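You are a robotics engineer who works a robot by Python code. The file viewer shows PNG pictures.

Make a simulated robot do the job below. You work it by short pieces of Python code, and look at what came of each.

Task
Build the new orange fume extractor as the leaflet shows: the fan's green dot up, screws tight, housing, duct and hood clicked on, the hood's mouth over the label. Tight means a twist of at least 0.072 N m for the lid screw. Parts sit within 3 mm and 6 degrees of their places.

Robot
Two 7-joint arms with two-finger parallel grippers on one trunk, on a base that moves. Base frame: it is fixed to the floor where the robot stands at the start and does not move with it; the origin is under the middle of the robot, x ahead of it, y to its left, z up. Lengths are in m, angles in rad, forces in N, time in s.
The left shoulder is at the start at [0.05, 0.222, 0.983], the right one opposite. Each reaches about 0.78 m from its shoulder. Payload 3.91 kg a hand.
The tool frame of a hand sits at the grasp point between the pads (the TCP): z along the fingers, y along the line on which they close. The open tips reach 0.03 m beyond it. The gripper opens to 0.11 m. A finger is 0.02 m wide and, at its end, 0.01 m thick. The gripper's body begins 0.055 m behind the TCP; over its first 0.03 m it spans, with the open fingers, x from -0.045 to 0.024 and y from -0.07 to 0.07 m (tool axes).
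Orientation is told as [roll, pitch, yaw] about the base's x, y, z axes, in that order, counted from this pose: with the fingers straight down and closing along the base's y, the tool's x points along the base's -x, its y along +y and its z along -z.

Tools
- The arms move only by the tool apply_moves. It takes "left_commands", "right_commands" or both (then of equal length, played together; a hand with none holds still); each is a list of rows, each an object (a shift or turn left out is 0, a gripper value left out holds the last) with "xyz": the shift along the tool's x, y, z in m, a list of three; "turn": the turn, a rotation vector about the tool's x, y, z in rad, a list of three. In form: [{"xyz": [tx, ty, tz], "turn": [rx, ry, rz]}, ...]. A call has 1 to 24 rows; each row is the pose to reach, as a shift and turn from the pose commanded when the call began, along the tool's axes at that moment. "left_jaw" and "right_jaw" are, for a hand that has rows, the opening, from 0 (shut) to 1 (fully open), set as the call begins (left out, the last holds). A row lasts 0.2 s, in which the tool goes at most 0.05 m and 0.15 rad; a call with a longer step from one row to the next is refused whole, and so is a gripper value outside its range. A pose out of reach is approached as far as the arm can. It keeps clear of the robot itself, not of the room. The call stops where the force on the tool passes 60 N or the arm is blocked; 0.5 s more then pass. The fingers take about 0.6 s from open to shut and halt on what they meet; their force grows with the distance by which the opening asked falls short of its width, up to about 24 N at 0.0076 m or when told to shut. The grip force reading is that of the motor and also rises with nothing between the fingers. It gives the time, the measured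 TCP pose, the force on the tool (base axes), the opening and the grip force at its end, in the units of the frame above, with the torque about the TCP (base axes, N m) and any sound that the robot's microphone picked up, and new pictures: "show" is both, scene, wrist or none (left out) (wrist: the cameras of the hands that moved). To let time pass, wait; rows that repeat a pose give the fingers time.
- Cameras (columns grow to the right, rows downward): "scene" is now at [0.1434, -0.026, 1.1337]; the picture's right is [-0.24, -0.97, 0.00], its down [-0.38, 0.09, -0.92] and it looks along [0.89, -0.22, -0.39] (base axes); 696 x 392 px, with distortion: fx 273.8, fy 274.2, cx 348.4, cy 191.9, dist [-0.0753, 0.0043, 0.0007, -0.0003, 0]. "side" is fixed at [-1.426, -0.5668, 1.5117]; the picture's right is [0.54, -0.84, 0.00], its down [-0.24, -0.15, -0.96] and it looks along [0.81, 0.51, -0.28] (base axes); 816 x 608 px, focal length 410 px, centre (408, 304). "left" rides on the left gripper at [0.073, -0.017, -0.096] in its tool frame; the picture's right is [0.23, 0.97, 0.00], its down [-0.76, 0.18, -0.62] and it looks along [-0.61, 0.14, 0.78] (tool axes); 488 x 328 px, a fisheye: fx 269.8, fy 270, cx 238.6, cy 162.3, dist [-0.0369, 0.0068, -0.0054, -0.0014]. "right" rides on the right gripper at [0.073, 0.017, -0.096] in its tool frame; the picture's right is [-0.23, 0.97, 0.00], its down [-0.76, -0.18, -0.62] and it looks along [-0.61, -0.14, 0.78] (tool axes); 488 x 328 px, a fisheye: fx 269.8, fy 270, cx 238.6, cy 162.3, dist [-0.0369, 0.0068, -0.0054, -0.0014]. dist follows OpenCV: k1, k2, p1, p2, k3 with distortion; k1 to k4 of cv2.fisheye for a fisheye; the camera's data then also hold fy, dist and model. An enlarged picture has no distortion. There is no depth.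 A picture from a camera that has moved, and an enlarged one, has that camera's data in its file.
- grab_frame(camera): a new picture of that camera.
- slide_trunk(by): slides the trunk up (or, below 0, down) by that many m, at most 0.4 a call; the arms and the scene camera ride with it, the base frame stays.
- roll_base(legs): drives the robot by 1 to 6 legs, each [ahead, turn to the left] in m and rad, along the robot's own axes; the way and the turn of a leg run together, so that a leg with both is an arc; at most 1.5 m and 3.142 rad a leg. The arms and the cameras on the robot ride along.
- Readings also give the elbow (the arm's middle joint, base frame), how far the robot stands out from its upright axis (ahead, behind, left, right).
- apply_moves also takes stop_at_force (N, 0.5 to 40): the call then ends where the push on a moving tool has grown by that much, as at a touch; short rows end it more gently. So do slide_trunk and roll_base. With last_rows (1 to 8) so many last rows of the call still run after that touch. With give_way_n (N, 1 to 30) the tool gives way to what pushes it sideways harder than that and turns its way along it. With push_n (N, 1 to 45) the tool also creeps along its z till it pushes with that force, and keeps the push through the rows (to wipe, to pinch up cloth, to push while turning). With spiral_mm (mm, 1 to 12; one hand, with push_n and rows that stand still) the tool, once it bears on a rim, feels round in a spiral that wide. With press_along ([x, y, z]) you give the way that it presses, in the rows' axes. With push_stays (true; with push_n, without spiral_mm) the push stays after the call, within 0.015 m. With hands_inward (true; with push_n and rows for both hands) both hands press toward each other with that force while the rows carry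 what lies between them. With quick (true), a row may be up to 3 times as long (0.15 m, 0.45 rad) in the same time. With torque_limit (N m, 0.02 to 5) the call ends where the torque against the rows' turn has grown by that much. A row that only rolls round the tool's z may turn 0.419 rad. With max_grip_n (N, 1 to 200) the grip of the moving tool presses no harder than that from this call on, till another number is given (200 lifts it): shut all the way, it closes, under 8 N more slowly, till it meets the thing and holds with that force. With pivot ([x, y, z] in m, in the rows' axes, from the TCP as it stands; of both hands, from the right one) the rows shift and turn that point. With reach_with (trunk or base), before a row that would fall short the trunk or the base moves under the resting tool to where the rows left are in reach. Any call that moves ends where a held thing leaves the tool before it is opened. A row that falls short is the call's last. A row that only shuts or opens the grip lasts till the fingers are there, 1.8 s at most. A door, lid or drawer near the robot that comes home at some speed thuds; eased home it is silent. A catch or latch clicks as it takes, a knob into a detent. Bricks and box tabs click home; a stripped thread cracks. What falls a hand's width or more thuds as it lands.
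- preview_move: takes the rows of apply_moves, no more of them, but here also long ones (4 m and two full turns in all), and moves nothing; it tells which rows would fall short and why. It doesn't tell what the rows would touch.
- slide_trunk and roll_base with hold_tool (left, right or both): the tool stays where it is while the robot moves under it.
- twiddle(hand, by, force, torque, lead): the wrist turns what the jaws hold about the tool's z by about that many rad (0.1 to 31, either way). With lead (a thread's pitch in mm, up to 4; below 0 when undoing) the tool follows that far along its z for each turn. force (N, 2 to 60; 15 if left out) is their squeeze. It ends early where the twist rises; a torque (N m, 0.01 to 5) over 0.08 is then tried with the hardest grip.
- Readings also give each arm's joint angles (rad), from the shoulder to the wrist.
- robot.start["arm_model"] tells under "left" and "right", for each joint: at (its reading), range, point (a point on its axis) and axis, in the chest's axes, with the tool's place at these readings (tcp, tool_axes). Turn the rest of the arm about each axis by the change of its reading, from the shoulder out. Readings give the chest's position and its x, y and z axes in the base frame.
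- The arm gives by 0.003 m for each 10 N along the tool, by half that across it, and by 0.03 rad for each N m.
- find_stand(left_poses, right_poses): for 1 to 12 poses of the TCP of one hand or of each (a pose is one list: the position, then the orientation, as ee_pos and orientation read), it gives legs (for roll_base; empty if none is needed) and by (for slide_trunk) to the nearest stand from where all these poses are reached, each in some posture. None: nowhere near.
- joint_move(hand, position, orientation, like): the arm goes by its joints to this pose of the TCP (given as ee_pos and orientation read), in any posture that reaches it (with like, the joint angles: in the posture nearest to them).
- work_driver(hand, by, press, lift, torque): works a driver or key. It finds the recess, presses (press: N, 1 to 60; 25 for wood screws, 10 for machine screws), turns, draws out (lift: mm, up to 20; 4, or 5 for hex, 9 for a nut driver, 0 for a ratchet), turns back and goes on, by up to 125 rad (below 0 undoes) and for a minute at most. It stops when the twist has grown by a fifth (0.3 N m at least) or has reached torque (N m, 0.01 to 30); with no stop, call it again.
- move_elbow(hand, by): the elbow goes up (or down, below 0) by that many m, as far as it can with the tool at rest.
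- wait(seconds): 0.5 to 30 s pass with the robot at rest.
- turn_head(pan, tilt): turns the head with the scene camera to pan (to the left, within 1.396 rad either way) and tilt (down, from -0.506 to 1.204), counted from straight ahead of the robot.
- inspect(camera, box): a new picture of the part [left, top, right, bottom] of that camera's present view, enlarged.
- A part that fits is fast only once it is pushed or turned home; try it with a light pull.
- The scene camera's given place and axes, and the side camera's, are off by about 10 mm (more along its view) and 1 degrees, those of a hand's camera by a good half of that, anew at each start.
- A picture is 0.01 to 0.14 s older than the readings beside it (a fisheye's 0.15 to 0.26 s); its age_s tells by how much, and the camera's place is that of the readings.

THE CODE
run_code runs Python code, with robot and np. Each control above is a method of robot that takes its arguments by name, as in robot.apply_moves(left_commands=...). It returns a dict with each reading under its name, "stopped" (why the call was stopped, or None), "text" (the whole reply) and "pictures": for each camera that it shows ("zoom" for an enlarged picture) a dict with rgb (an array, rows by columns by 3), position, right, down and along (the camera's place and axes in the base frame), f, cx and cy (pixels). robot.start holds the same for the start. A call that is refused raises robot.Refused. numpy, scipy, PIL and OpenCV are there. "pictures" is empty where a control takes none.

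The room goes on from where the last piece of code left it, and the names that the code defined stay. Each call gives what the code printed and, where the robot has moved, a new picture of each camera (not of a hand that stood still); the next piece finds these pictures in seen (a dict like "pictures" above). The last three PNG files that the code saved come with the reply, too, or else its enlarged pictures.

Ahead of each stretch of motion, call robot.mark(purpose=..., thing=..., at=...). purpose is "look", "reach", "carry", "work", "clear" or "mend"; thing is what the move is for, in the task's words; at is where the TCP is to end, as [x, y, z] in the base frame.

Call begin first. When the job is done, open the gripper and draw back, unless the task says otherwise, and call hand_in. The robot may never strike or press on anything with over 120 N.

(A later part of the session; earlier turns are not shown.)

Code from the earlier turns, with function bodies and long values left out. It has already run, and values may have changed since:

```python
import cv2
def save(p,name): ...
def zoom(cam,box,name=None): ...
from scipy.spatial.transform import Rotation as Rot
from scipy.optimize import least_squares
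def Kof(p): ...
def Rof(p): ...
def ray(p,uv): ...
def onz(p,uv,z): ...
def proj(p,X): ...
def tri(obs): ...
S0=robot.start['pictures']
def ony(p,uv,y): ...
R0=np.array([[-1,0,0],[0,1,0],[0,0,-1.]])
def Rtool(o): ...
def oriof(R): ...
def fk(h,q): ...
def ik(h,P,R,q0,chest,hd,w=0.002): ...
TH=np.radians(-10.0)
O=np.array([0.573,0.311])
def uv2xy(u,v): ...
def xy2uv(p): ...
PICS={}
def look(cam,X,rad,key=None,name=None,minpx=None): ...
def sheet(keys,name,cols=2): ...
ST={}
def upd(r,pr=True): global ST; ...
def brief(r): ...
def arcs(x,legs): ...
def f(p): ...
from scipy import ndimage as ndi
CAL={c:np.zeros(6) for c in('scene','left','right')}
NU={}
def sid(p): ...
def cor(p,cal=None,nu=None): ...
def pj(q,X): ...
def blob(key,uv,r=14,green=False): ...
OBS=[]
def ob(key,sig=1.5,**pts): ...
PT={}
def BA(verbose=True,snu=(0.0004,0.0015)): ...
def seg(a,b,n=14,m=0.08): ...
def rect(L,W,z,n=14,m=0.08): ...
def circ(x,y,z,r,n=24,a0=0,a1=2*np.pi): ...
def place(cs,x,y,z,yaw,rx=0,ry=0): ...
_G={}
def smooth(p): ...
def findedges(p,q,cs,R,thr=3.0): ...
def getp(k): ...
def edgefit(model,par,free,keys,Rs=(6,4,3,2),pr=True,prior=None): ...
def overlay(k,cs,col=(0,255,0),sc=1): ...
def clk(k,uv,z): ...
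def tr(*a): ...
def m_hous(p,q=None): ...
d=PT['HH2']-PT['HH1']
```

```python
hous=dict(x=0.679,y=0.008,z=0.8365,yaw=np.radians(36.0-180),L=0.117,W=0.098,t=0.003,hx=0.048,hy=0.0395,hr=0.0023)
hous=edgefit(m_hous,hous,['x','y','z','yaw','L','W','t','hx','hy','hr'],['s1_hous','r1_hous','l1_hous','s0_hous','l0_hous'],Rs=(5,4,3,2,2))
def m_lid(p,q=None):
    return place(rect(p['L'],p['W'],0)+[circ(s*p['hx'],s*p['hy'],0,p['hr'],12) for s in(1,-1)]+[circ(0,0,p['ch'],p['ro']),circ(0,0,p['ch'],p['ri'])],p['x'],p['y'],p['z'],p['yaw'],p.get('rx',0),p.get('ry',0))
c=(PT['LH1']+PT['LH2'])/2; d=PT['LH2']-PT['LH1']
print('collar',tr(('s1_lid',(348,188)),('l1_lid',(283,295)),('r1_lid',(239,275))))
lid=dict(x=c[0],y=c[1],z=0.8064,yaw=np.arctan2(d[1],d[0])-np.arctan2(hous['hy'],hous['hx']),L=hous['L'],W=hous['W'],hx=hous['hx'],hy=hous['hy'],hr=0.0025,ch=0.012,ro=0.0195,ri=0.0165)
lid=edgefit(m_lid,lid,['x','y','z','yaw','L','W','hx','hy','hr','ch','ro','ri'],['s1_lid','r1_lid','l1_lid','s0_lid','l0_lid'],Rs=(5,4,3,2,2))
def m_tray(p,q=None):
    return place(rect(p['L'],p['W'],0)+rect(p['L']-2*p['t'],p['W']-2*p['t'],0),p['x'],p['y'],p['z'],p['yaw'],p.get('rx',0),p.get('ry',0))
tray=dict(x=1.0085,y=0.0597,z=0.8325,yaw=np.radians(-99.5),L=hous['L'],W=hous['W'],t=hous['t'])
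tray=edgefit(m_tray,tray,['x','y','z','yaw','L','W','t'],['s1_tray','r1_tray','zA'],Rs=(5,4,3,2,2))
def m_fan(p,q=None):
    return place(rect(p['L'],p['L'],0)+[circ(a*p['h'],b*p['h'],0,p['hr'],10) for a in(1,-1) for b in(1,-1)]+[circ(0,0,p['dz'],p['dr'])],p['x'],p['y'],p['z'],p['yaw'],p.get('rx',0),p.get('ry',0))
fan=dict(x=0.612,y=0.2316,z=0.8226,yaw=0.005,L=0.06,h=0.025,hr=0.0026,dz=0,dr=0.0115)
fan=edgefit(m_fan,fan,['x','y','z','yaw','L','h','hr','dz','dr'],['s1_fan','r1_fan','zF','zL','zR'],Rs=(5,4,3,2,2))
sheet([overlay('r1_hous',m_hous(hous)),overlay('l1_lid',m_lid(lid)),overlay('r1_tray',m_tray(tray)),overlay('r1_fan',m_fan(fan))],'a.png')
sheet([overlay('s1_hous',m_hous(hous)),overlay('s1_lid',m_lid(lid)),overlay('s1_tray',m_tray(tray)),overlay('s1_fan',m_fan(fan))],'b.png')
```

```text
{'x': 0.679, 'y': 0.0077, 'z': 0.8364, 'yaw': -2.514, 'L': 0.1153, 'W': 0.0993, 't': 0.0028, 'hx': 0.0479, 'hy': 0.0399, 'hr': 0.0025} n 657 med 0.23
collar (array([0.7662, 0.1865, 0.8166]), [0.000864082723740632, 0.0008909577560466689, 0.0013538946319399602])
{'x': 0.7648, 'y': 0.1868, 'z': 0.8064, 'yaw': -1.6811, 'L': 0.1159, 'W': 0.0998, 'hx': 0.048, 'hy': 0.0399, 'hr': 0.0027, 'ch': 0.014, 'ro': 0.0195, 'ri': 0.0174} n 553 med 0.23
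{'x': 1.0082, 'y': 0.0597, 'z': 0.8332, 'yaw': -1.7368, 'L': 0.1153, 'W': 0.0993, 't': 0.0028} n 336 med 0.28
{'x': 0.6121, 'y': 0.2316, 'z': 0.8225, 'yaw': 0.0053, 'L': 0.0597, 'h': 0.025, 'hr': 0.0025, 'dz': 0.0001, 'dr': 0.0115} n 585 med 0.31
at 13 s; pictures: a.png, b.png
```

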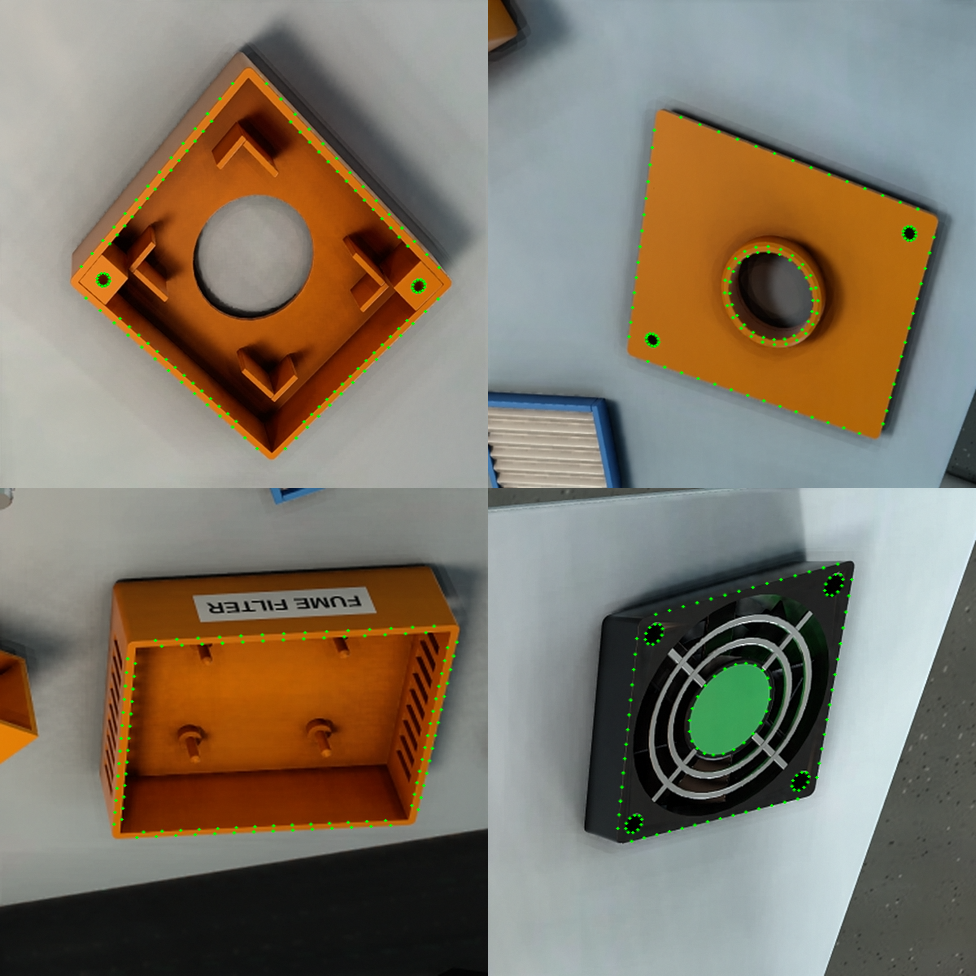

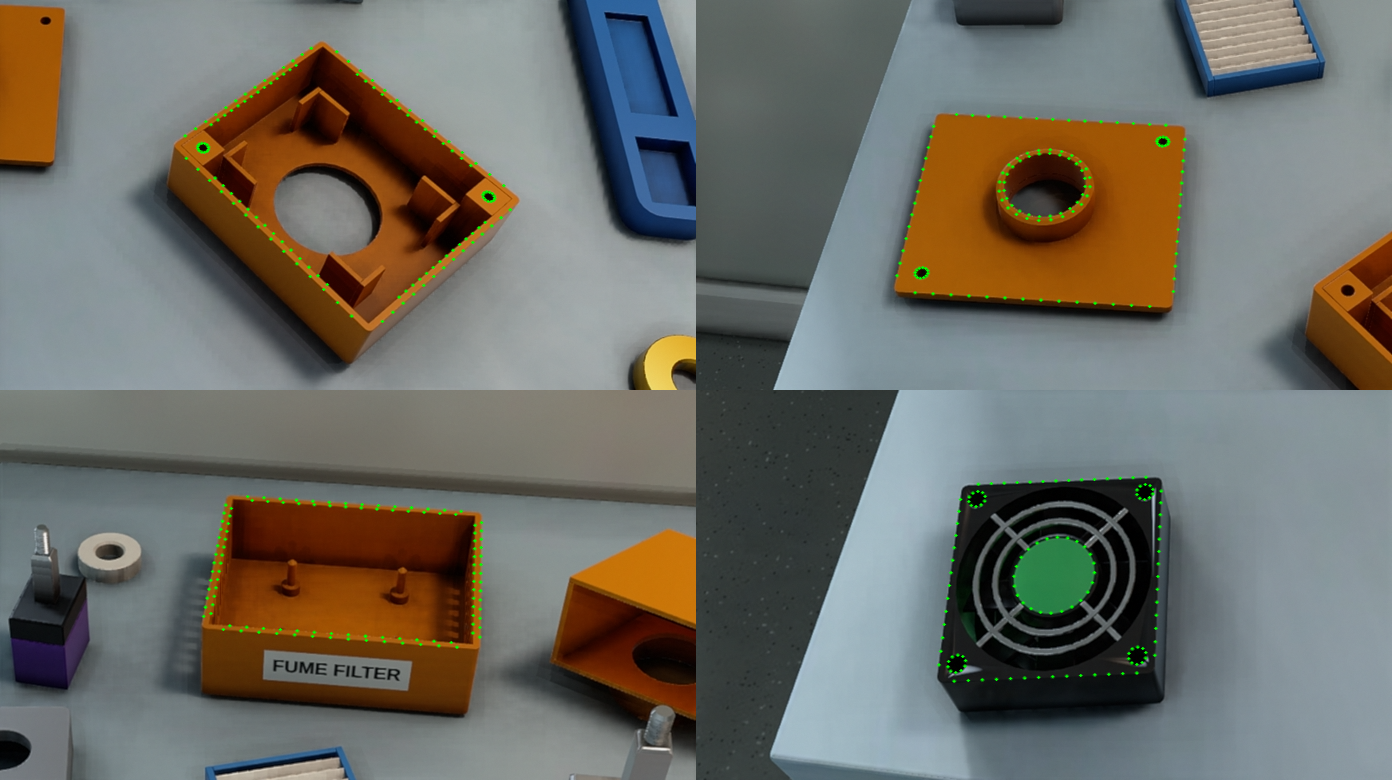

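```python
from scipy.interpolate import CubicSpline, PchipInterpolator
from scipy.spatial.transform import Slerp
ZT=0.797
g=robot.grab_frame(camera='scene')['pictures']['scene']; g['cam']='scene'; PICS['s1']=g
s0=dict(S0['scene']); s0['cam']='scene'; PICS['s0']=s0
LTL=tr(('zS2',(117,54)),('s1',(641,64))); LBL=tr(('zS2',(113,357)),('s1',(556,248))); L2=tr(('zS2',(59,31)),('s1',(552,0)))
print(LTL,LBL,L2)
LTL=LTL[0];LBL=LBL[0]; dv=np.array([np.sin(TH),-np.cos(TH),0])*0.425
LEAF=np.array([LBL+a*(LTL-LBL)+b*dv for a in np.linspace(0,1,15) for b in np.linspace(0,1,22)])
LEAF=np.vstack([LEAF,LEAF+np.r_[uv2xy(0.265,0.03)-O,0]])
def chest(): return np.array(ST['chest position']),np.arctan2(ST['chest axes'][0][1],ST['chest axes'][0][0])
def armclear(pts,tcp):
    P=np.vstack([seg(pts[1],pts[3],8,0),seg(pts[3],pts[5],10,0),seg(pts[5],tcp,6,0)])
    return np.linalg.norm(P[:,None]-LEAF[None],axis=2).min()
def pose(h): return np.array(ST[h+'_ee_pos']),Rtool(ST[h+'_orientation'])
def RT(yaw,tilt=0,roll=0): return Rtool([roll,-tilt,yaw])   # tilt>0: fingers point forward (away from the camera side)
def path(h,wps,v=0.2,w=0.6,n=None,start=None):
    """smooth path through waypoints [(P,R),...]; returns list of world poses, one per row"""
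    P0,Ra=start or pose(h); Ps=[P0]+[np.array(a,float) for a,b in wps]; Rs=[Ra]
    for a,b in wps: Rs.append(Rs[-1] if b is None else b)
    rv=Rot.from_matrix(np.array(Rs))
    d=[max(np.linalg.norm(Ps[i+1]-Ps[i])/v,(rv[i].inv()*rv[i+1]).magnitude()/w,1e-4) for i in range(len(Ps)-1)]
    s=np.r_[0,np.cumsum(d)]; sp=PchipInterpolator(s,np.array(Ps)); sl=Slerp(s,rv)
    N=n or max(1,int(np.ceil(s[-1]/0.2*1.15)))
    while True:
        tt=np.arange(1,N+1)/N; e=0.6*tt+0.4*(3*tt**2-2*tt**3); ss=np.clip(e*s[-1],0,s[-1])
        X=sp(ss); Rr=sl(ss); XX=np.vstack([P0,X]); RR=Rot.concatenate([rv[0],Rr])
        if n or (np.linalg.norm(np.diff(XX,axis=0),axis=1).max()<0.048 and (RR[:-1].inv()*RR[1:]).magnitude().max()<0.145): break
        N+=1
    return [(X[i],Rr[i].as_matrix()) for i in range(N)]
def rows(h,poses):
    P0,Ra=pose(h)
    return [{'xyz':[float(x) for x in Ra.T@(P-P0)],'turn':[float(x) for x in Rot.from_matrix(Ra.T@R).as_rotvec()]} for P,R in poses]
def plan(left=None,right=None,v=0.2,w=0.6):
    W={h:x for h,x in(('left',left),('right',right)) if x is not None}
    N=max(len(path(h,x,v,w)) for h,x in W.items())
    return {h+'_commands':rows(h,path(h,x,v,w,n=N)) for h,x in W.items()}
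def short(r):
    print('t',r.get('time'),'stopped:',r.get('stopped'))
    std=('time','left_','right_','trunk travel','robot x','stands out','chest','head pan')
    for l in r['text'].split('\n'):
        if not l.startswith(std): print('  >',l)
    for h in('left','right'):
        if h+'_ee_pos' in r: print(' ',h,r[h+'_ee_pos'],r[h+'_orientation'],'F',r[h+'_ft_force'],'T',r[h+'_ft_torque'],'w',r[h+'_grip_width'],'g',r[h+'_grasp_force'],'\n     q',r[h+'_joint angles'],'el',r[h+'_elbow'])
    print('  chest',r.get('chest position'))
def go(left=None,right=None,v=0.2,w=0.6,pr=True,**kw):
    a=plan(left,right,v,w); r=robot.apply_moves(**a,**kw); upd(r,False)
    if pr: short(r)
    return r
def prev(left=None,right=None,v=0.2,w=0.6):
    a=plan(left,right,v,w); print(len(list(a.values())[0]),'rows:',robot.preview_move(**a)['text'])
def loc(par,x,y,z=0): return Rot.from_euler('z',par['yaw']).apply([x,y,z])+[par['x'],par['y'],par['z']]
ch,hd=chest(); qn=np.array([1.9,0.45,-2.0,1.5,-1.4,1.2,-1.6]); yT=tray['yaw']+np.pi/2
for tilt in(0.25,0.35,0.45):
    R=RT(yT,tilt); P=loc(tray,0.0565,-0.012,-0.022)-0.03*R[:,2]
    q,e,pts=ik('right',P,R,qn,ch,hd); print(tilt,P,round(e,4),q.round(2),pts[3],armclear(pts,P))
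R=RT(yT,0.35); Pj=np.array([0.80,0.02,1.06]); qj,e,pts=ik('right',Pj,R,qn,ch,hd); print(qj,e)
qa=np.array(ST['right_joint angles'])
for t in np.linspace(0,1,9):
    p,r,pts=fk('right',qa*(1-t)+qj*t); print((p+ch).round(3),(pts[3]+ch).round(3),r[:,2].round(2),armclear(pts+ch,p+ch).round(3))
prev(left=[([0.60,0.235,1.0],RT(0.005)),([0.612,0.2316,0.8345],RT(0.005))])
```

```text
(array([ 0.7535, -0.2503,  1.061 ]), [2.5588688587953783e-05, 2.558868858768623e-05]) (array([ 0.6179, -0.2116,  0.7993]), [0.0006992877274216929, 0.0006992877274217303]) (array([ 0.9939, -0.2542,  1.0592]), [0.00310217070502593, 0.003102170705025756])
0.25 [0.9797 0.0071 0.8402] 0.0004 [ 1.48  0.01 -1.95  0.34 -1.36  1.14 -2.63] [ 0.6575 -0.0527  1.0784] 0.2105487391373619
0.35 [0.9769 0.0076 0.8393] 0.0001 [ 1.54  0.15 -2.03  0.68 -1.47  1.   -2.39] [ 0.6584 -0.0934  1.097 ] 0.18196128421779642
0.45 [0.9742 0.0081 0.8382] 0.0001 [ 1.59  0.21 -2.1   0.86 -1.59  0.89 -2.19] [ 0.6567 -0.1114  1.1092] 0.17204578456546066
[ 2.1696  0.5716 -1.9293  1.7479 -1.4204  1.3736 -1.8608] 8.693538403565768e-06
[ 0.593 -0.038  1.223] [ 0.41  -0.251  1.344] [ 0.  0. -1.] 0.312
[ 0.609 -0.132  1.23 ] [ 0.353 -0.303  1.297] [ 0.16  0.17 -0.97] 0.252
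[ 0.621 -0.202  1.201] [ 0.33  -0.341  1.229] [ 0.27  0.34 -0.9 ] 0.199
[ 0.649 -0.225  1.151] [ 0.346 -0.362  1.16 ] [ 0.3   0.48 -0.82] 0.14
[ 0.692 -0.195  1.105] [ 0.396 -0.364  1.112] [ 0.26  0.59 -0.77] 0.094
[ 0.734 -0.127  1.077] [ 0.464 -0.348  1.098] [ 0.18  0.6  -0.78] 0.113
[ 0.761 -0.049  1.063] [ 0.529 -0.315  1.123] [ 0.12  0.5  -0.86] 0.164
[0.778 0.006 1.055] [ 0.572 -0.269  1.18 ] [ 0.17  0.27 -0.95] 0.194
[0.8   0.018 1.06 ] [ 0.58  -0.213  1.254] [ 0.34 -0.06 -0.94] 0.252
12 rows: every row is in reach
at 13 s; pictures: scene, side
```

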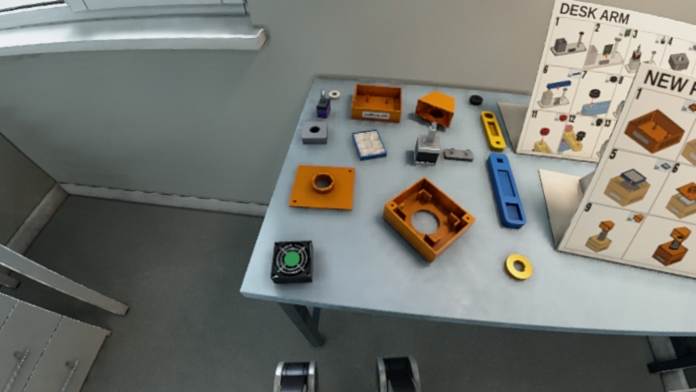

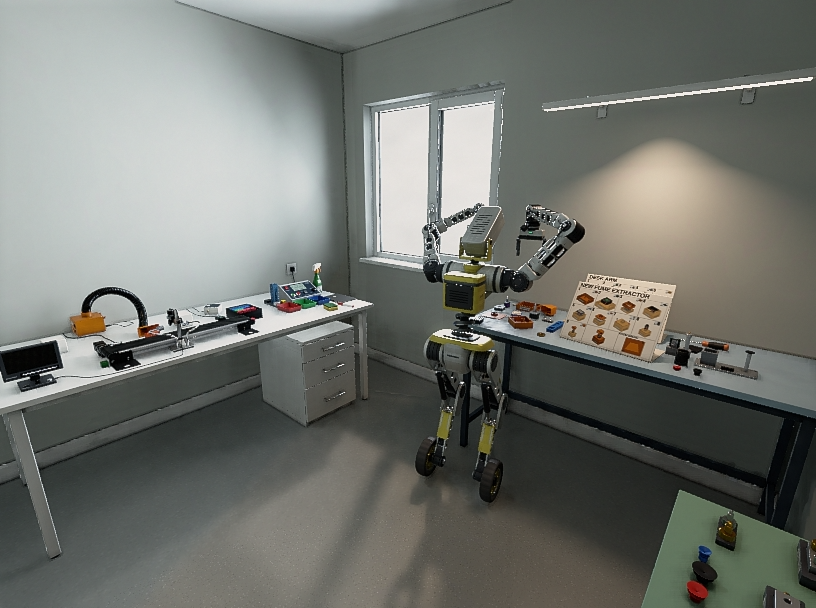

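```python
zoom('left',[40,80,170,210]); 
PICS['lf_a0']=dict(zoom('left',[60,80,170,190]),cam='left'); PICS['lf_b0']=dict(zoom('left',[300,120,410,230]),cam='left')
PICS['rf_a0']=dict(zoom('right',[80,110,190,220]),cam='right'); PICS['rf_b0']=dict(zoom('right',[320,75,430,185]),cam='right')
TOOLAT={}
def note_tool(k):
    for h in('left','right'): TOOLAT[(k,h)]=pose(h)+(ST[h+'_grip_width'],)
note_tool(1)
robot.mark(purpose='reach',thing='fan',at=[0.612,0.2316,0.8345])
r=go(left=[([0.625,0.24,1.0],RT(0.005)),([0.612,0.2316,0.878],RT(0.005))],left_jaw=0.72)
note_tool(2)
look('left',[0.612,0.2316,0.8225],0.045,'l2_fan'); look('left',loc(lid,0,0),0.075,'l2_lid')
sheet(['l2_fan','l2_lid','lf_a0','lf_b0'],'a.png')
```

```text
t 15.5 stopped: None
  > left joints allow a turn about the tool's z of: [1.396, -4.363]
  > stops so far: 1
  left [0.6122, 0.2334, 0.8778] [0.0, 0.0, 0.005] F [0.3, 0.7, -0.4] T [0.01, 0.01, 0.01] w 0.0793 g 0.1 
     q [1.805, 0.499, -1.981, 2.232, -1.587, 1.211, -1.449] el [0.6249, 0.503, 1.1669]
  right [0.593, -0.0361, 1.2234] [0.001, -0.002, 0.002] F [0.5, -0.8, -0.2] T [-0.02, 0.0, -0.04] w 0.1099 g 0.0 
     q [-0.157, 2.429, 0.922, 1.869, -0.55, 1.751, -2.244] el [0.4096, -0.2518, 1.3423]
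  chest [0.3109, 0.154, 1.1133]
at 15 s; pictures: scene, left, side, a.png
```

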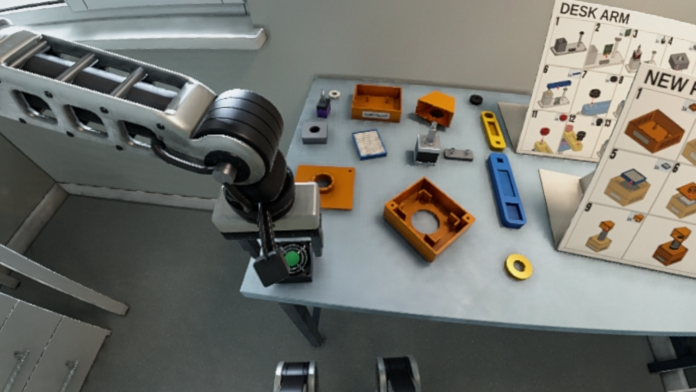

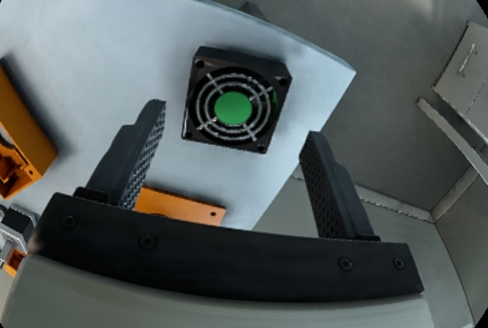

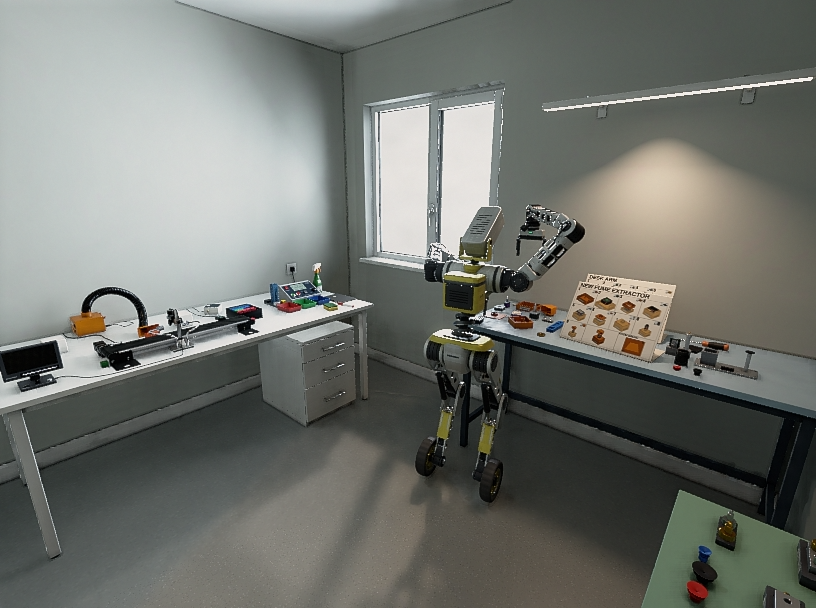

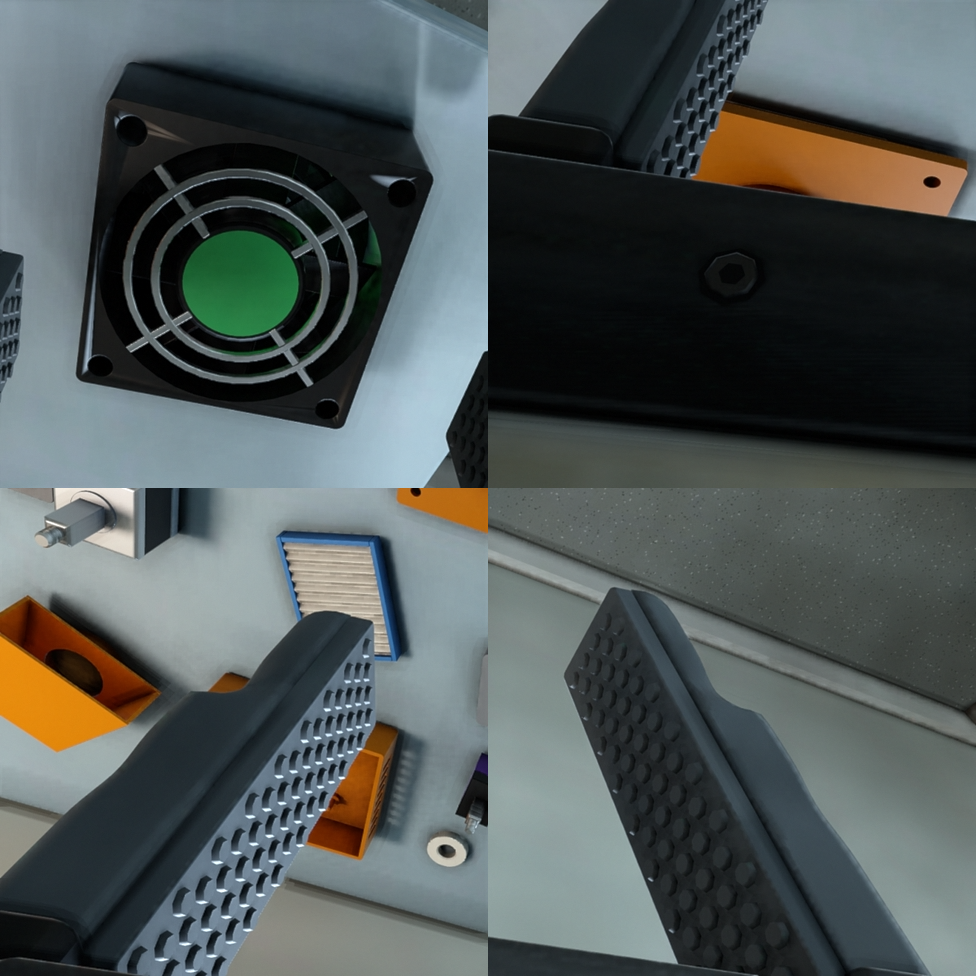

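```python
def tool2w(h,X,at=None):
    P,R=(at or pose(h))[:2]; return np.array(X,float)@R.T+P
def fing(h,w,a=0.01,b=0.0,c=0.03,at=None,L=0.05):
    cs=[]
    for s in(-1,1):
        y=s*(w/2+b); cs+=[seg((a,y,c),(a,y,c-L),12),seg((-a,y,c),(-a,y,c-L),12),seg((a,y,c),(-a,y,c),8,0.15)]
    return [tool2w(h,x,at) for x in cs]
for h,k in(('left','lf'),('right','rf')):
    w=ST[h+'_grip_width']
    for s,n in((-1,'a'),(1,'b')): look(h,tool2w(h,[0,s*w/2,0.015]),0.025,k+'_'+n+'2')
sheet([overlay('lf_a2',fing('left',0.0793)),overlay('lf_b2',fing('left',0.0793)),overlay('rf_a2',fing('right',0.1099)),overlay('rf_b2',fing('right',0.1099))],'a.png')
```

```text
at 15 s; pictures: a.png
```

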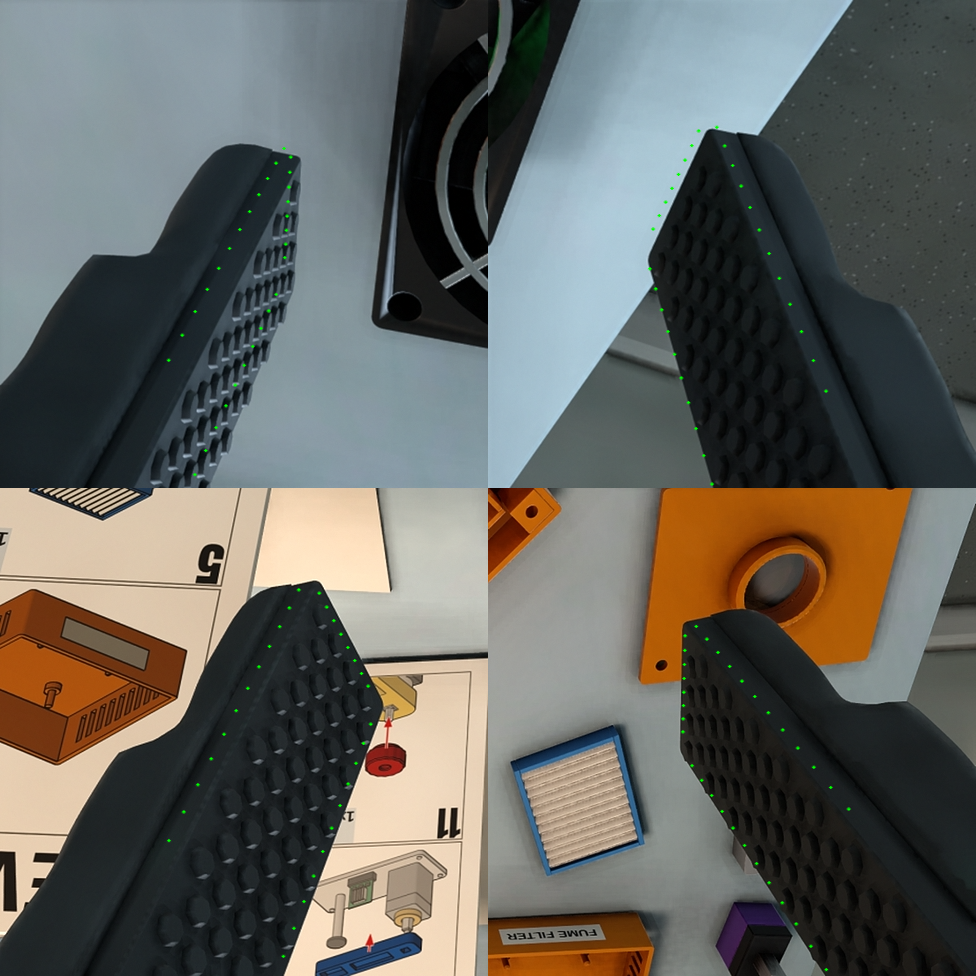

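```python
def mount(p,P,R): return R.T@(p['position']-P),R.T@Rof(p)
for h,ks in(('left',['lf_a0','lf_a2']),('right',['rf_a0','rf_a2'])):
    for k,i in zip(ks,(1,2)):
        t,M=mount(PICS[k],*TOOLAT[(i,h)][:2]); print(h,t*1000,M.T.round(4).tolist())
    t,M=mount(S0[h],np.array(robot.start[h+'_ee_pos']),Rtool(robot.start[h+'_orientation'])); print(h,t*1000,M.T.round(4).tolist())
```

```text
left [ 74.7031 -16.9521 -95.4   ] [[0.2242, 0.9745, -0.0015], [-0.7625, 0.1744, -0.6232], [-0.6071, 0.1409, 0.7821]]
left [ 71.2836 -16.5438 -94.6   ] [[0.2273, 0.9738, 0.0015], [-0.7609, 0.1786, -0.6237], [-0.6077, 0.1407, 0.7816]]
left [ 72.6385 -19.0609 -93.9191] [[0.2266, 0.974, 0.0014], [-0.761, 0.1779, -0.6239], [-0.6079, 0.1403, 0.7815]]
right [ 72.072   16.34   -95.6558] [[-0.2259, 0.9742, -0.0013], [-0.7622, -0.1776, -0.6226], [-0.6068, -0.1396, 0.7825]]
right [ 71.9761  16.4401 -95.7278] [[-0.2259, 0.9742, -0.0012], [-0.7626, -0.1776, -0.6221], [-0.6062, -0.1396, 0.7829]]
right [ 72.7045  17.4956 -95.5553] [[-0.227, 0.9739, 0.0003], [-0.7617, -0.1774, -0.6231], [-0.6068, -0.1417, 0.7822]]
at 15 s; pictures: none, as the robot has not moved
```

```python
def orth(R): U,_,V=np.linalg.svd(R); return U@V
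MT={'left':(np.array([0.0729,-0.017,-0.0956]),orth(np.array([[0.2264,0.974,0],[-0.7617,0.1771,-0.6232],[-0.607,0.1411,0.7821]]).T)),
    'right':(np.array([0.0729,0.017,-0.0956]),orth(np.array([[-0.2264,0.974,0],[-0.7617,-0.1771,-0.6232],[-0.607,-0.1411,0.7821]]).T))}
def intool(p,cal=None):
    """the same picture, with the camera's pose in its hand's tool frame"""
    p=getp(p); q=dict(p); t,M=MT[p['cam']]; q['position']=t; q['right'],q['down'],q['along']=M.T
    return cor(q,cal,np.zeros(6))
def toolof(p):
    """tool pose in the base frame that belongs to a hand camera's picture"""
    p=getp(p); q=cor(p); qt=intool(p); R=Rof(q)@Rof(qt).T; return q['position']-R@qt['position'],R
FOBS=[('lf_a2',0.0793,-1,1,(300,156)),('lf_a2',0.0793,-1,-1,(295,282)),('lf_b2',0.0793,1,1,(222,128)),('lf_b2',0.0793,1,-1,(161,263)),
      ('lf_a0',0.110,-1,1,(374,135)),('lf_a0',0.110,-1,-1,(377,232)),('lf_b0',0.110,1,1,(126,100)),('lf_b0',0.110,1,-1,(77,190)),
      ('rf_a2',0.110,-1,1,(318,93)),('rf_a2',0.110,-1,-1,(381,222)),('rf_b2',0.110,1,1,(196,135)),('rf_b2',0.110,1,-1,(192,263))]
FG=np.array([0.009,0,0.03])
def BA(verbose=True,snu=(0.0008,0.0015)):
    global FG
    names=sorted({o[1] for o in OBS}); sids=sorted({sid(PICS[o[0]]) for o in OBS}); cams=list(CAL)
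    for n in names:
        if n not in PT: PT[n]=tri([(cor(PICS[o[0]]),o[2]) for o in OBS if o[1]==n])[0]
    x0=np.r_[np.concatenate([CAL[c] for c in cams]),FG,np.concatenate([NU.get(s,np.zeros(6)) for s in sids]),np.concatenate([PT[n] for n in names])]
    keys=sorted({o[0] for o in OBS})
    def un(x): return dict(zip(cams,x[:18].reshape(3,6))),x[18:21],dict(zip(sids,x[21:21+6*len(sids)].reshape(-1,6))),dict(zip(names,x[21+6*len(sids):].reshape(-1,3)))
    def f(x):
        C,G,N,P=un(x); Q={k:cor(PICS[k],C[PICS[k]['cam']],N[sid(PICS[k])]) for k in keys}
        r=[(pj(Q[k],P[n])[0]-uv)/s for k,n,uv,s in OBS]
        r+=[(pj(intool(k,C[PICS[k]['cam']]),[sx*G[0],sy*(w/2+G[1]),G[2]])[0]-uv)/2.5 for k,w,sy,sx,uv in FOBS]
        r+=[(G-[0.009,0,0.03])/[0.002,0.001,0.0005]]
        r+= [C['scene']/([0.007,0.007,0.012]+[0.012]*3),C['left']/([0.004]*3+[0.007]*3),C['right']/([0.004]*3+[0.007]*3)]
        r+=[N[s]/([snu[0]]*3+[snu[1]]*3) for s in sids]
        return np.concatenate(r)
    s=least_squares(f,x0,x_scale=0.001,loss='soft_l1',f_scale=2)
    C,FG,N,P=un(s.x); CAL.update(C); NU.update(N); PT.update(P)
    sd=np.sqrt(np.diag(np.linalg.inv(s.jac.T@s.jac)))
    res=s.fun[:2*len(OBS)].reshape(-1,2)
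    if verbose:
        print('rms',res.std(),'fing',s.fun[2*len(OBS):2*len(OBS)+2*len(FOBS)].std(),FG*1000)
        for i,c in enumerate(cams): print(c,(C[c]*1000).round(1),'sd',(sd[6*i:6*i+6]*1000).round(1))
        for o,r in zip(OBS,res):
            if np.abs(r).max()>2.5: print('  big',o[0],o[1],r*o[3])
        for k in sids: print(k[0],np.array(k[1:]),(N[k]*1000).round(1))
ob('l2_fan',F1=(402,193),F2=(131,130),F3=(100,366),F4=(327,409)); OBS.append(('l2_fan','FD',np.array(blob('l2_fan',(241,283),80,True)),1.5))
ob('l2_lid',LH1=(443,182))
ob('rf_b2',HH1=(43,24),LH2=(173,177))
OBS.append(('s1_fan','TC',np.array((75,367.)),2)); OBS.append(('zF','TC',np.array((88,303.)),2)); OBS.append(('zL','TC',np.array((425,168.)),2)); OBS.append(('zR','TC',np.array((333,171.)),2))
BA()
for n in('FD','F1','F2','F3','F4','TC','LH1','HH1','TL'): print(n,PT[n])
print(toolof('l2_fan')[0],oriof(toolof('l2_fan')[1]))
```

```text
rms 0.4263711388773681 fing 0.9360833554657653 [ 9.4839  0.1533 30.0169]
scene [-0.7 -5.9  1.8 -5.2 -7.2 -5.3] sd [1.1 1.3 1.4 2.8 2.2 2.2]
left [ 1.5 -2.  -1.2  1.3 -3.5 -1.3] sd [0.4 0.5 1.4 2.4 2.4 1.8]
right [-4.   1.4 -4.1 -6.3  0.1  5.3] sd [0.4 0.5 1.3 2.6 2.  1.7]
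left [0.3097 0.1107 1.1879] [ 0.4  0.3  0.4 -0.   0.4  0.2]
left [0.541  0.2165 0.9724] [-0.3 -0.7 -0.5  0.6 -0.5  0.4]
left [0.6195 0.2655 1.3191] [ 0.2  0.3 -0.2 -0.6  0.2  0.3]
right [ 0.2091 -0.1738  1.1888] [-0.1  0.3  0.1 -0.5 -0.2  0.5]
right [ 0.5208 -0.0199  1.319 ] [-0.1 -0.1 -0.1  0.1 -0.1 -0.1]
right [ 0.5209 -0.0199  1.3189] [-0.1 -0.1  0.1 -0.1  0.3 -1. ]
scene [ 0.1434 -0.026   1.1337] [ 0.   0.3 -0.1  0.1 -0.4  0.1]
scene [0.4345 0.1497 1.2138] [-0.  -0.3  0.1 -0.1  0.3 -0.2]
FD [0.6128 0.2306 0.8229]
F1 [0.5879 0.2553 0.823 ]
F2 [0.5883 0.2055 0.8227]
F3 [0.6381 0.2059 0.8232]
F4 [0.6377 0.2555 0.8234]
TC [0.5726 0.3113 0.7974]
LH1 [0.7314 0.2375 0.8072]
HH1 [0.6951 0.0669 0.8372]
TL [0.966  0.0969 0.8253]
[0.6131 0.2333 0.8767] [-0.0015 -0.0005  0.0053]
at 15 s; pictures: none, as the robot has not moved
```

```python
def rel(h,d,dR=None):
    P,R=pose(h); return (P+np.array(d,float), R if dR is None else dR@R)
def grip(h,jaw,pr=True,n=1,**kw):
    r=robot.apply_moves(**{h+'_commands':[{'xyz':[0,0,0]}]*n,h+'_jaw':jaw},**kw); upd(r,False)
    if pr: short(r)
    return r
go(left=[rel('left',[-0.0002,-0.0028,-0.0417])],v=0.08,pr=False)
print(ST['stopped'],ST['left_ee_pos'],ST['left_ft_force'])
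grip('left',0.0)
if 0.055<ST['left_grip_width']<0.063:
    robot.mark(purpose='carry',thing='fan',at=[0.64,0.36,0.93])
    go(left=[rel('left',[0,0.003,0.04]),([0.635,0.36,0.93],RT(yT))])
    look('left',tool2w('left',[0,0,0.012]),0.047,'l3_fan','a.png')
```

```text
None [0.6102, 0.2299, 0.836] [0.2, 0.6, -0.5]
t 17.7 stopped: None
  > left joints allow a turn about the tool's z of: [1.571, -4.538]
  > stops so far: 1
  left [0.6102, 0.23, 0.836] [0.0, 0.0, 0.006] F [0.4, 0.4, -0.3] T [0.03, -0.01, -0.06] w 0.0591 g 23.7 
     q [1.724, 0.454, -2.058, 2.192, -1.705, 1.15, -1.407] el [0.6334, 0.4891, 1.1467]
  right [0.5931, -0.036, 1.2233] [0.001, -0.001, 0.002] F [0.7, 0.1, 0.1] T [-0.03, 0.0, -0.01] w 0.1099 g 0.1 
     q [-0.157, 2.431, 0.923, 1.866, -0.548, 1.754, -2.244] el [0.4095, -0.2524, 1.3438]
  chest [0.3107, 0.1532, 1.1122]
t 19.4 stopped: None
  > left joints allow a turn about the tool's z of: [0.873, -5.061]
  > stops so far: 1
  left [0.6341, 0.3576, 0.9312] [-0.005, 0.0, -0.172] F [0.1, -0.9, -0.3] T [0.03, -0.03, 0.02] w 0.0591 g 24.2 
     q [1.976, 1.018, -1.99, 2.306, -1.457, 1.375, -2.082] el [0.5227, 0.62, 1.1755]
  right [0.5932, -0.0362, 1.2233] [0.002, -0.001, 0.002] F [0.0, 0.4, -0.8] T [0.01, -0.01, 0.01] w 0.1099 g 0.1 
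     q [-0.157, 2.429, 0.923, 1.868, -0.55, 1.752, -2.244] el [0.4102, -0.2526, 1.3453]
  chest [0.3119, 0.1533, 1.1129]
at 19 s; pictures: scene, left, side, a.png
```

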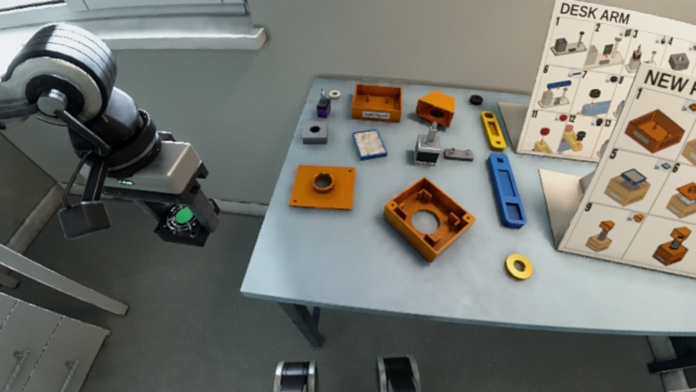

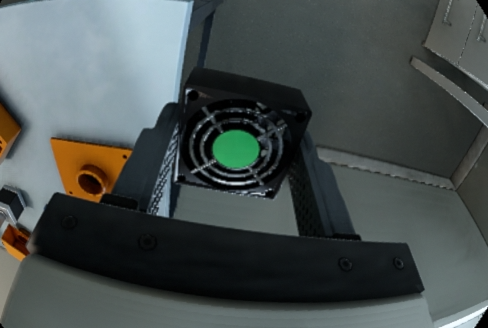

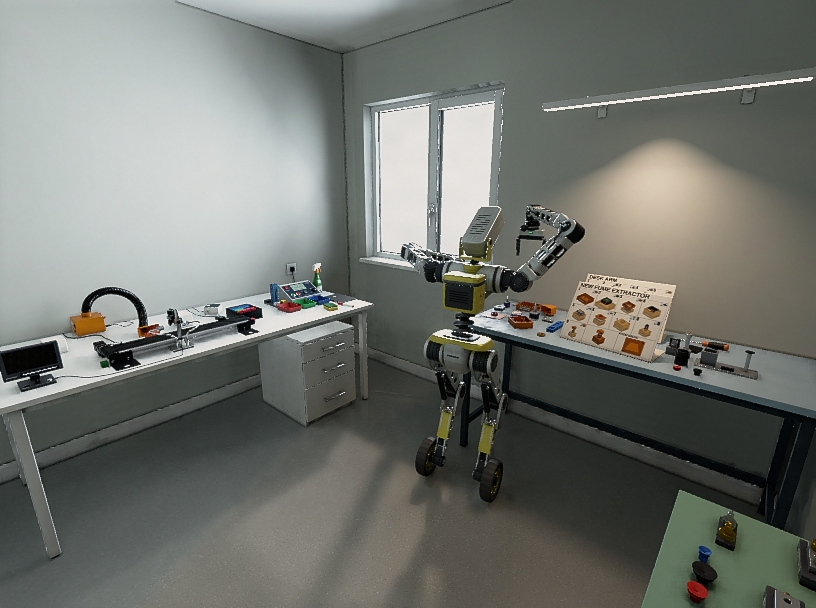

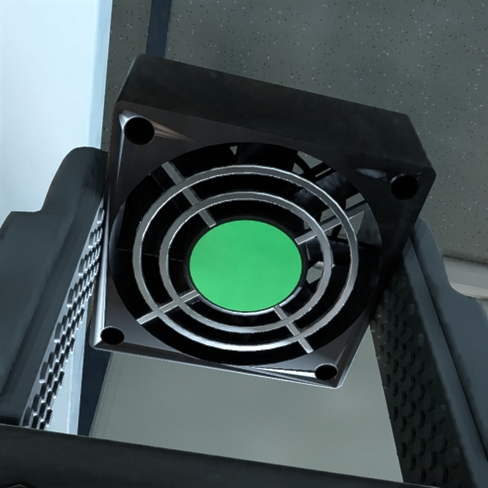

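```python
_cor=cor
def cor(p,cal=None,nu=None):
    return p if p.get('done') else _cor(p,cal,nu)
def local(k,R=None):
    """picture with its pose in a frame at the TCP; axes: the tool taken as having rotation R (default: straight down, yaw 0)"""
    R=R0 if R is None else R
    q=dict(intool(k)); q['position']=R@q['position']
    for n in('right','down','along'): q[n]=R@q[n]
    q['done']=True; return q
L3=local('l3_fan')
fh=dict(fan,x=0,y=0,z=-0.012,yaw=0,rx=0,ry=0)
fh=edgefit(m_fan,fh,['x','y','z','yaw','rx','ry'],[L3],Rs=(10,6,4,3,2,2))
fh=edgefit(m_fan,dict(fh,rx=0,ry=0),['x','y','z','yaw'],[L3],Rs=(3,2,2))
save(overlay(L3,m_fan(fh),sc=2),'a.png')
ch,hd=chest(); qa=np.array(ST['right_joint angles'])
for Pj in([0.72,0.02,1.18],[0.76,0.04,1.16]):
    R=RT(yT,0.35); qj,e,pts=ik('right',Pj,R,qn,ch,hd); print(qj,e)
    for t in np.linspace(0,1,9):
        p,r,pts=fk('right',qa*(1-t)+qj*t); print((p+ch).round(3),(pts[3]+ch).round(3),r[:,2].round(2),armclear(pts+ch,p+ch).round(3))
```

```text
{'x': 0.001, 'y': -0.0001, 'z': -0.0127, 'yaw': -0.0012, 'L': 0.0597, 'h': 0.025, 'hr': 0.0025, 'dz': 0.0001, 'dr': 0.0115, 'rx': -0.0026, 'ry': 0.0065} n 114 med 0.35
{'x': 0.0012, 'y': -0.0001, 'z': -0.0128, 'yaw': -0.0012, 'L': 0.0597, 'h': 0.025, 'hr': 0.0025, 'dz': 0.0001, 'dr': 0.0115, 'rx': 0.0, 'ry': 0.0} n 115 med 0.52
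[ 2.402   0.6201 -1.7396  1.8011 -1.1859  1.6525 -1.8305] 1.226982195480059e-05
[ 0.594 -0.039  1.223] [ 0.411 -0.251  1.344] [ 0.  0. -1.] 0.311
[ 0.595 -0.128  1.239] [ 0.348 -0.302  1.298] [ 0.16  0.17 -0.97] 0.268
[ 0.595 -0.192  1.223] [ 0.322 -0.34   1.23 ] [ 0.27  0.34 -0.9 ] 0.234
[ 0.614 -0.213  1.19 ] [ 0.339 -0.362  1.163] [ 0.3   0.5  -0.81] 0.194
[ 0.648 -0.189  1.164] [ 0.389 -0.366  1.12 ] [ 0.25  0.61 -0.75] 0.159
[ 0.683 -0.13   1.156] [ 0.456 -0.352  1.116] [ 0.16  0.62 -0.76] 0.169
[ 0.703 -0.06   1.161] [ 0.515 -0.322  1.152] [ 0.12  0.51 -0.85] 0.221
[ 0.711 -0.004  1.167] [ 0.545 -0.279  1.22 ] [ 0.18  0.28 -0.95] 0.255
[0.72  0.019 1.18 ] [ 0.535 -0.226  1.298] [ 0.34 -0.06 -0.94] 0.296
[ 2.3291  0.524  -1.785   1.6848 -1.2434  1.5845 -1.8667] 1.0904776938568127e-05
[ 0.594 -0.039  1.223] [ 0.411 -0.251  1.344] [ 0.  0. -1.] 0.311
[ 0.601 -0.131  1.239] [ 0.351 -0.305  1.295] [ 0.17  0.18 -0.97] 0.263
[ 0.606 -0.199  1.219] [ 0.328 -0.343  1.225] [ 0.28  0.37 -0.89] 0.222
[ 0.631 -0.221  1.181] [ 0.348 -0.364  1.156] [ 0.3   0.53 -0.79] 0.174
[ 0.672 -0.192  1.15 ] [ 0.403 -0.364  1.112] [ 0.25  0.64 -0.72] 0.134
[ 0.712 -0.125  1.139] [ 0.473 -0.346  1.108] [ 0.15  0.66 -0.74] 0.153
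[ 0.736 -0.046  1.141] [ 0.535 -0.31   1.146] [ 0.09  0.54 -0.84] 0.206
[0.747 0.015 1.146] [ 0.567 -0.26   1.214] [ 0.16  0.29 -0.94] 0.237
[0.76  0.039 1.16 ] [ 0.559 -0.201  1.294] [ 0.34 -0.06 -0.94] 0.306
at 19 s; pictures: a.png
```

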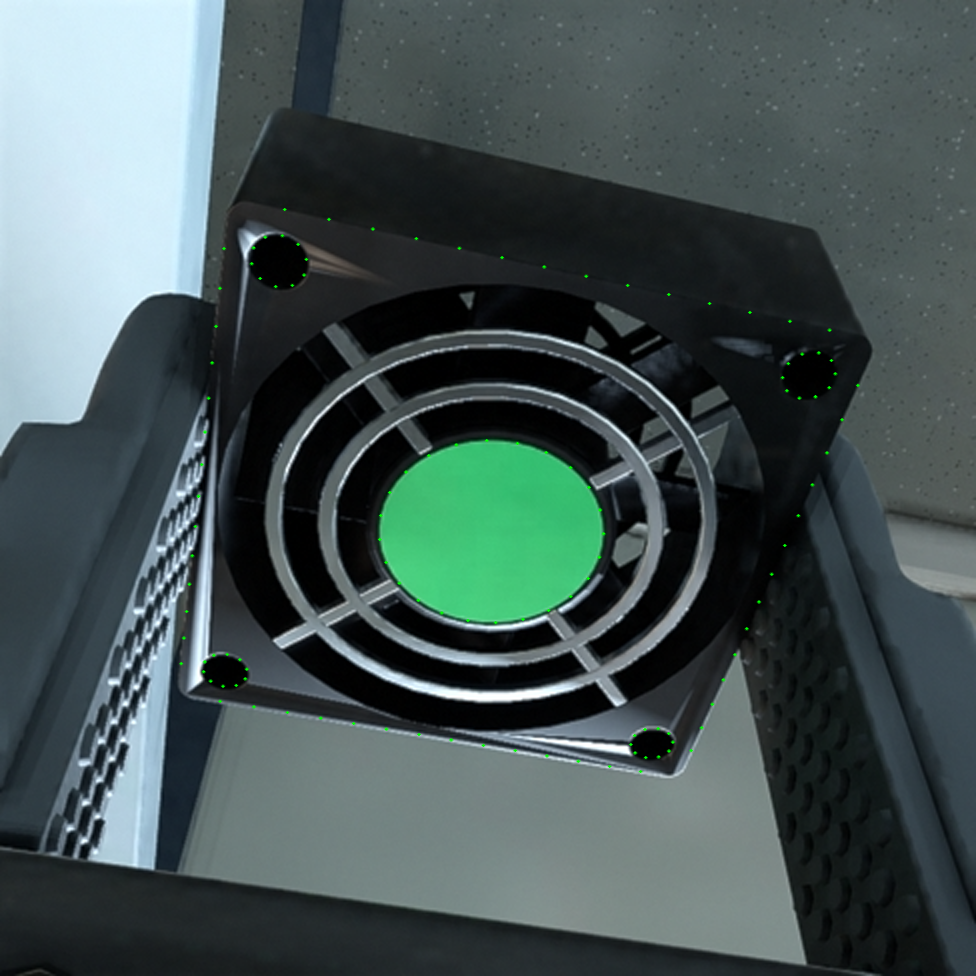

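```python
tray=edgefit(m_tray,tray,['x','y','z','yaw'],['s1_tray','r1_tray','zA'],Rs=(4,3,2,2))
yT=tray['yaw']+np.pi/2; Rg=RT(yT,0.35)
Pg=loc(tray,0.0565,-0.012,-0.022)-0.03*Rg[:,2]
robot.mark(purpose='reach',thing='base tray',at=Pg.tolist())
qj,e,pts=ik('right',[0.72,0.02,1.18],Rg,qn,ch,hd)
r=upd(robot.joint_move(hand='right',position=[0.72,0.02,1.18],orientation=oriof(Rg).tolist(),like=qj.tolist()),False); short(r)
prev(right=[([0.88,0.02,1.0],Rg),(Pg+[-0.015,0,0.05],Rg),(Pg,Rg)])
```

```text
{'x': 1.0058, 'y': 0.0584, 'z': 0.8352, 'yaw': -1.7364, 'L': 0.1153, 'W': 0.0993, 't': 0.0028} n 281 med 0.46
Traceback (most recent call last):
  File "code23", line 7, in <module>
    r=upd(robot.joint_move(hand='right',position=[0.72,0.02,1.18],orientation=oriof(Rg).tolist(),like=qj.tolist()),False); short(r)
          ~~~~~~~~~~~~~~~~^^^^^^^^^^^^^^^^^^^^^^^^^^^^^^^^^^^^^^^^^^^^^^^^^^^^^^^^^^^^^^^^^^^^^^^^^^^^^^^^^^^^^^^^
Refused: it found no way there; nothing moved
at 19 s; pictures: scene, side
```

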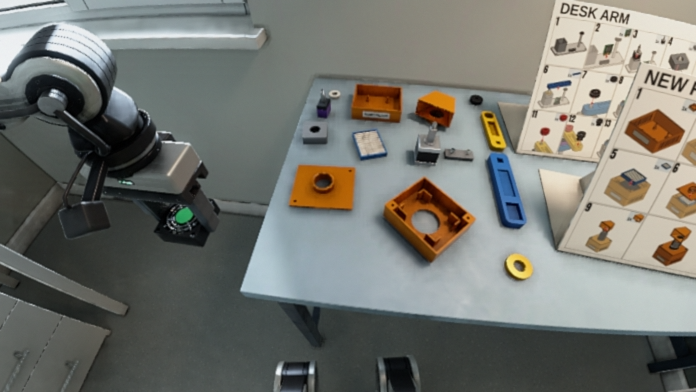

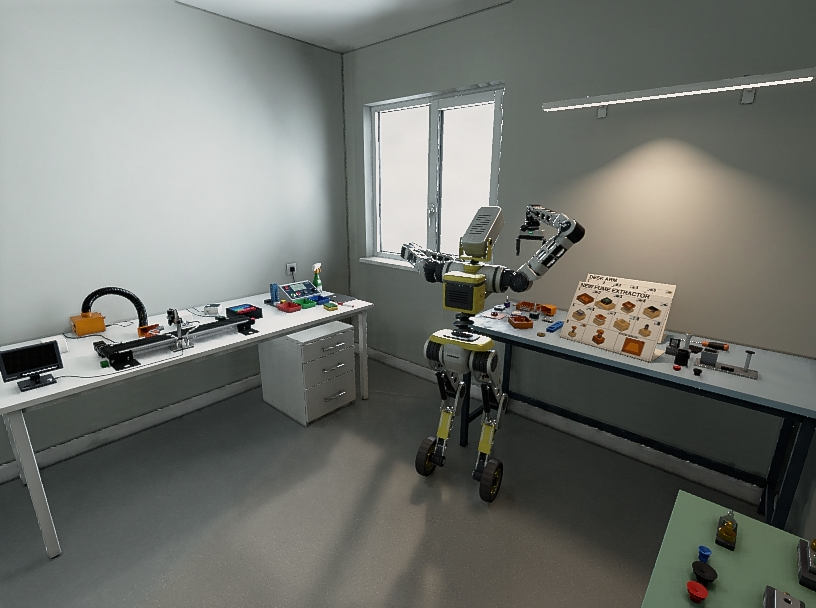

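```python
prev(right=[([0.75,0.0,1.12],Rg),([0.88,0.02,1.0],Rg),(Pg+[-0.015,0,0.05],Rg),(Pg,Rg)])
Pa,_=pose('right')
def jcheck(h,qa,qj):
    P=[fk(h,qa*(1-t)+qj*t) for t in np.linspace(0,1,17)]; X=np.array([p[0] for p in P]); d=X[-1]-X[0]
    t=np.clip((X-X[0])@d/(d@d),0,1); dev=np.linalg.norm(X-X[0]-t[:,None]*d,axis=1).max()
    return dev,min(X[0,2],X[-1,2])-X[:,2].min(),min(armclear(p[2]+ch,p[0]+ch) for p in P)
for Pj in([0.72,0.02,1.18],[0.66,-0.06,1.2],[0.62,-0.1,1.2],[0.7,-0.08,1.18],[0.62,-0.04,1.12]):
  for qn2 in(qn,[2.6,0.8,-2.2,1.8,-0.9,1.6,-2.0],[1.9,0.8,-1.2,1.8,-1.2,2.0,-2.0]):
    qj,e,pts=ik('right',Pj,Rg,np.array(qn2),ch,hd); print(Pj,qj.round(2),np.round(jcheck('right',qa,qj),3))
```

```text
17 rows: right hand would fall short: row 10, 11, 12, 13, 14, 15, 16, 17 (row 10: joint 1, 2 at its end (1 is at the shoulder); short by 0.039 m and 0.0 rad; another posture of the arm reaches the last pose; with reach_with the robot looks for a place from which the rows are in reach)
[0.72, 0.02, 1.18] [ 2.4   0.62 -1.74  1.8  -1.19  1.65 -1.83] [0.179 0.024 0.157]
[0.72, 0.02, 1.18] [ 2.66  0.55 -2.07  1.8  -1.01  1.45 -1.94] [0.167 0.012 0.171]
[0.72, 0.02, 1.18] [ 2.02  0.6  -1.26  1.8  -1.41  1.96 -1.74] [0.197 0.041 0.136]
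[0.66, -0.06, 1.2] [ 2.5   0.91 -1.67  1.98 -1.12  1.81 -1.89] [0.168 0.032 0.186]
[0.66, -0.06, 1.2] [ 2.83  0.85 -2.07  1.98 -1.    1.62 -2.  ] [0.159 0.026 0.193]
[0.66, -0.06, 1.2] [ 2.17  0.89 -1.27  1.98 -1.22  2.01 -1.8 ] [0.173 0.038 0.18 ]
[0.62, -0.1, 1.2] [ 2.54  1.08 -1.6   2.09 -1.07  1.92 -1.91] [0.124 0.03  0.205]
[0.62, -0.1, 1.2] [ 2.92  1.03 -2.06  2.09 -0.99  1.74 -2.02] [0.12  0.028 0.208]
[0.62, -0.1, 1.2] [ 2.33  1.07 -1.36  2.09 -1.11  2.01 -1.86] [0.126 0.031 0.205]
[0.7, -0.08, 1.18] [ 2.44  0.94 -1.74  1.93 -1.23  1.75 -2.  ] [0.172 0.031 0.154]
[0.7, -0.08, 1.18] [ 2.75  0.86 -2.14  1.93 -1.09  1.56 -2.09] [0.162 0.027 0.164]
[0.7, -0.08, 1.18] [ 2.01  0.91 -1.21  1.93 -1.38  2.01 -1.93] [0.18  0.036 0.145]
[0.62, -0.04, 1.12] [ 2.45  0.98 -1.7   2.32 -1.15  1.66 -1.65] [0.151 0.    0.198]
[0.62, -0.04, 1.12] [ 2.81  0.91 -2.09  2.32 -1.06  1.46 -1.76] [0.145 0.    0.204]
[0.62, -0.04, 1.12] [ 1.97  0.94 -1.17  2.32 -1.24  1.93 -1.55] [0.154 0.004 0.192]
at 19 s; pictures: scene, side
```

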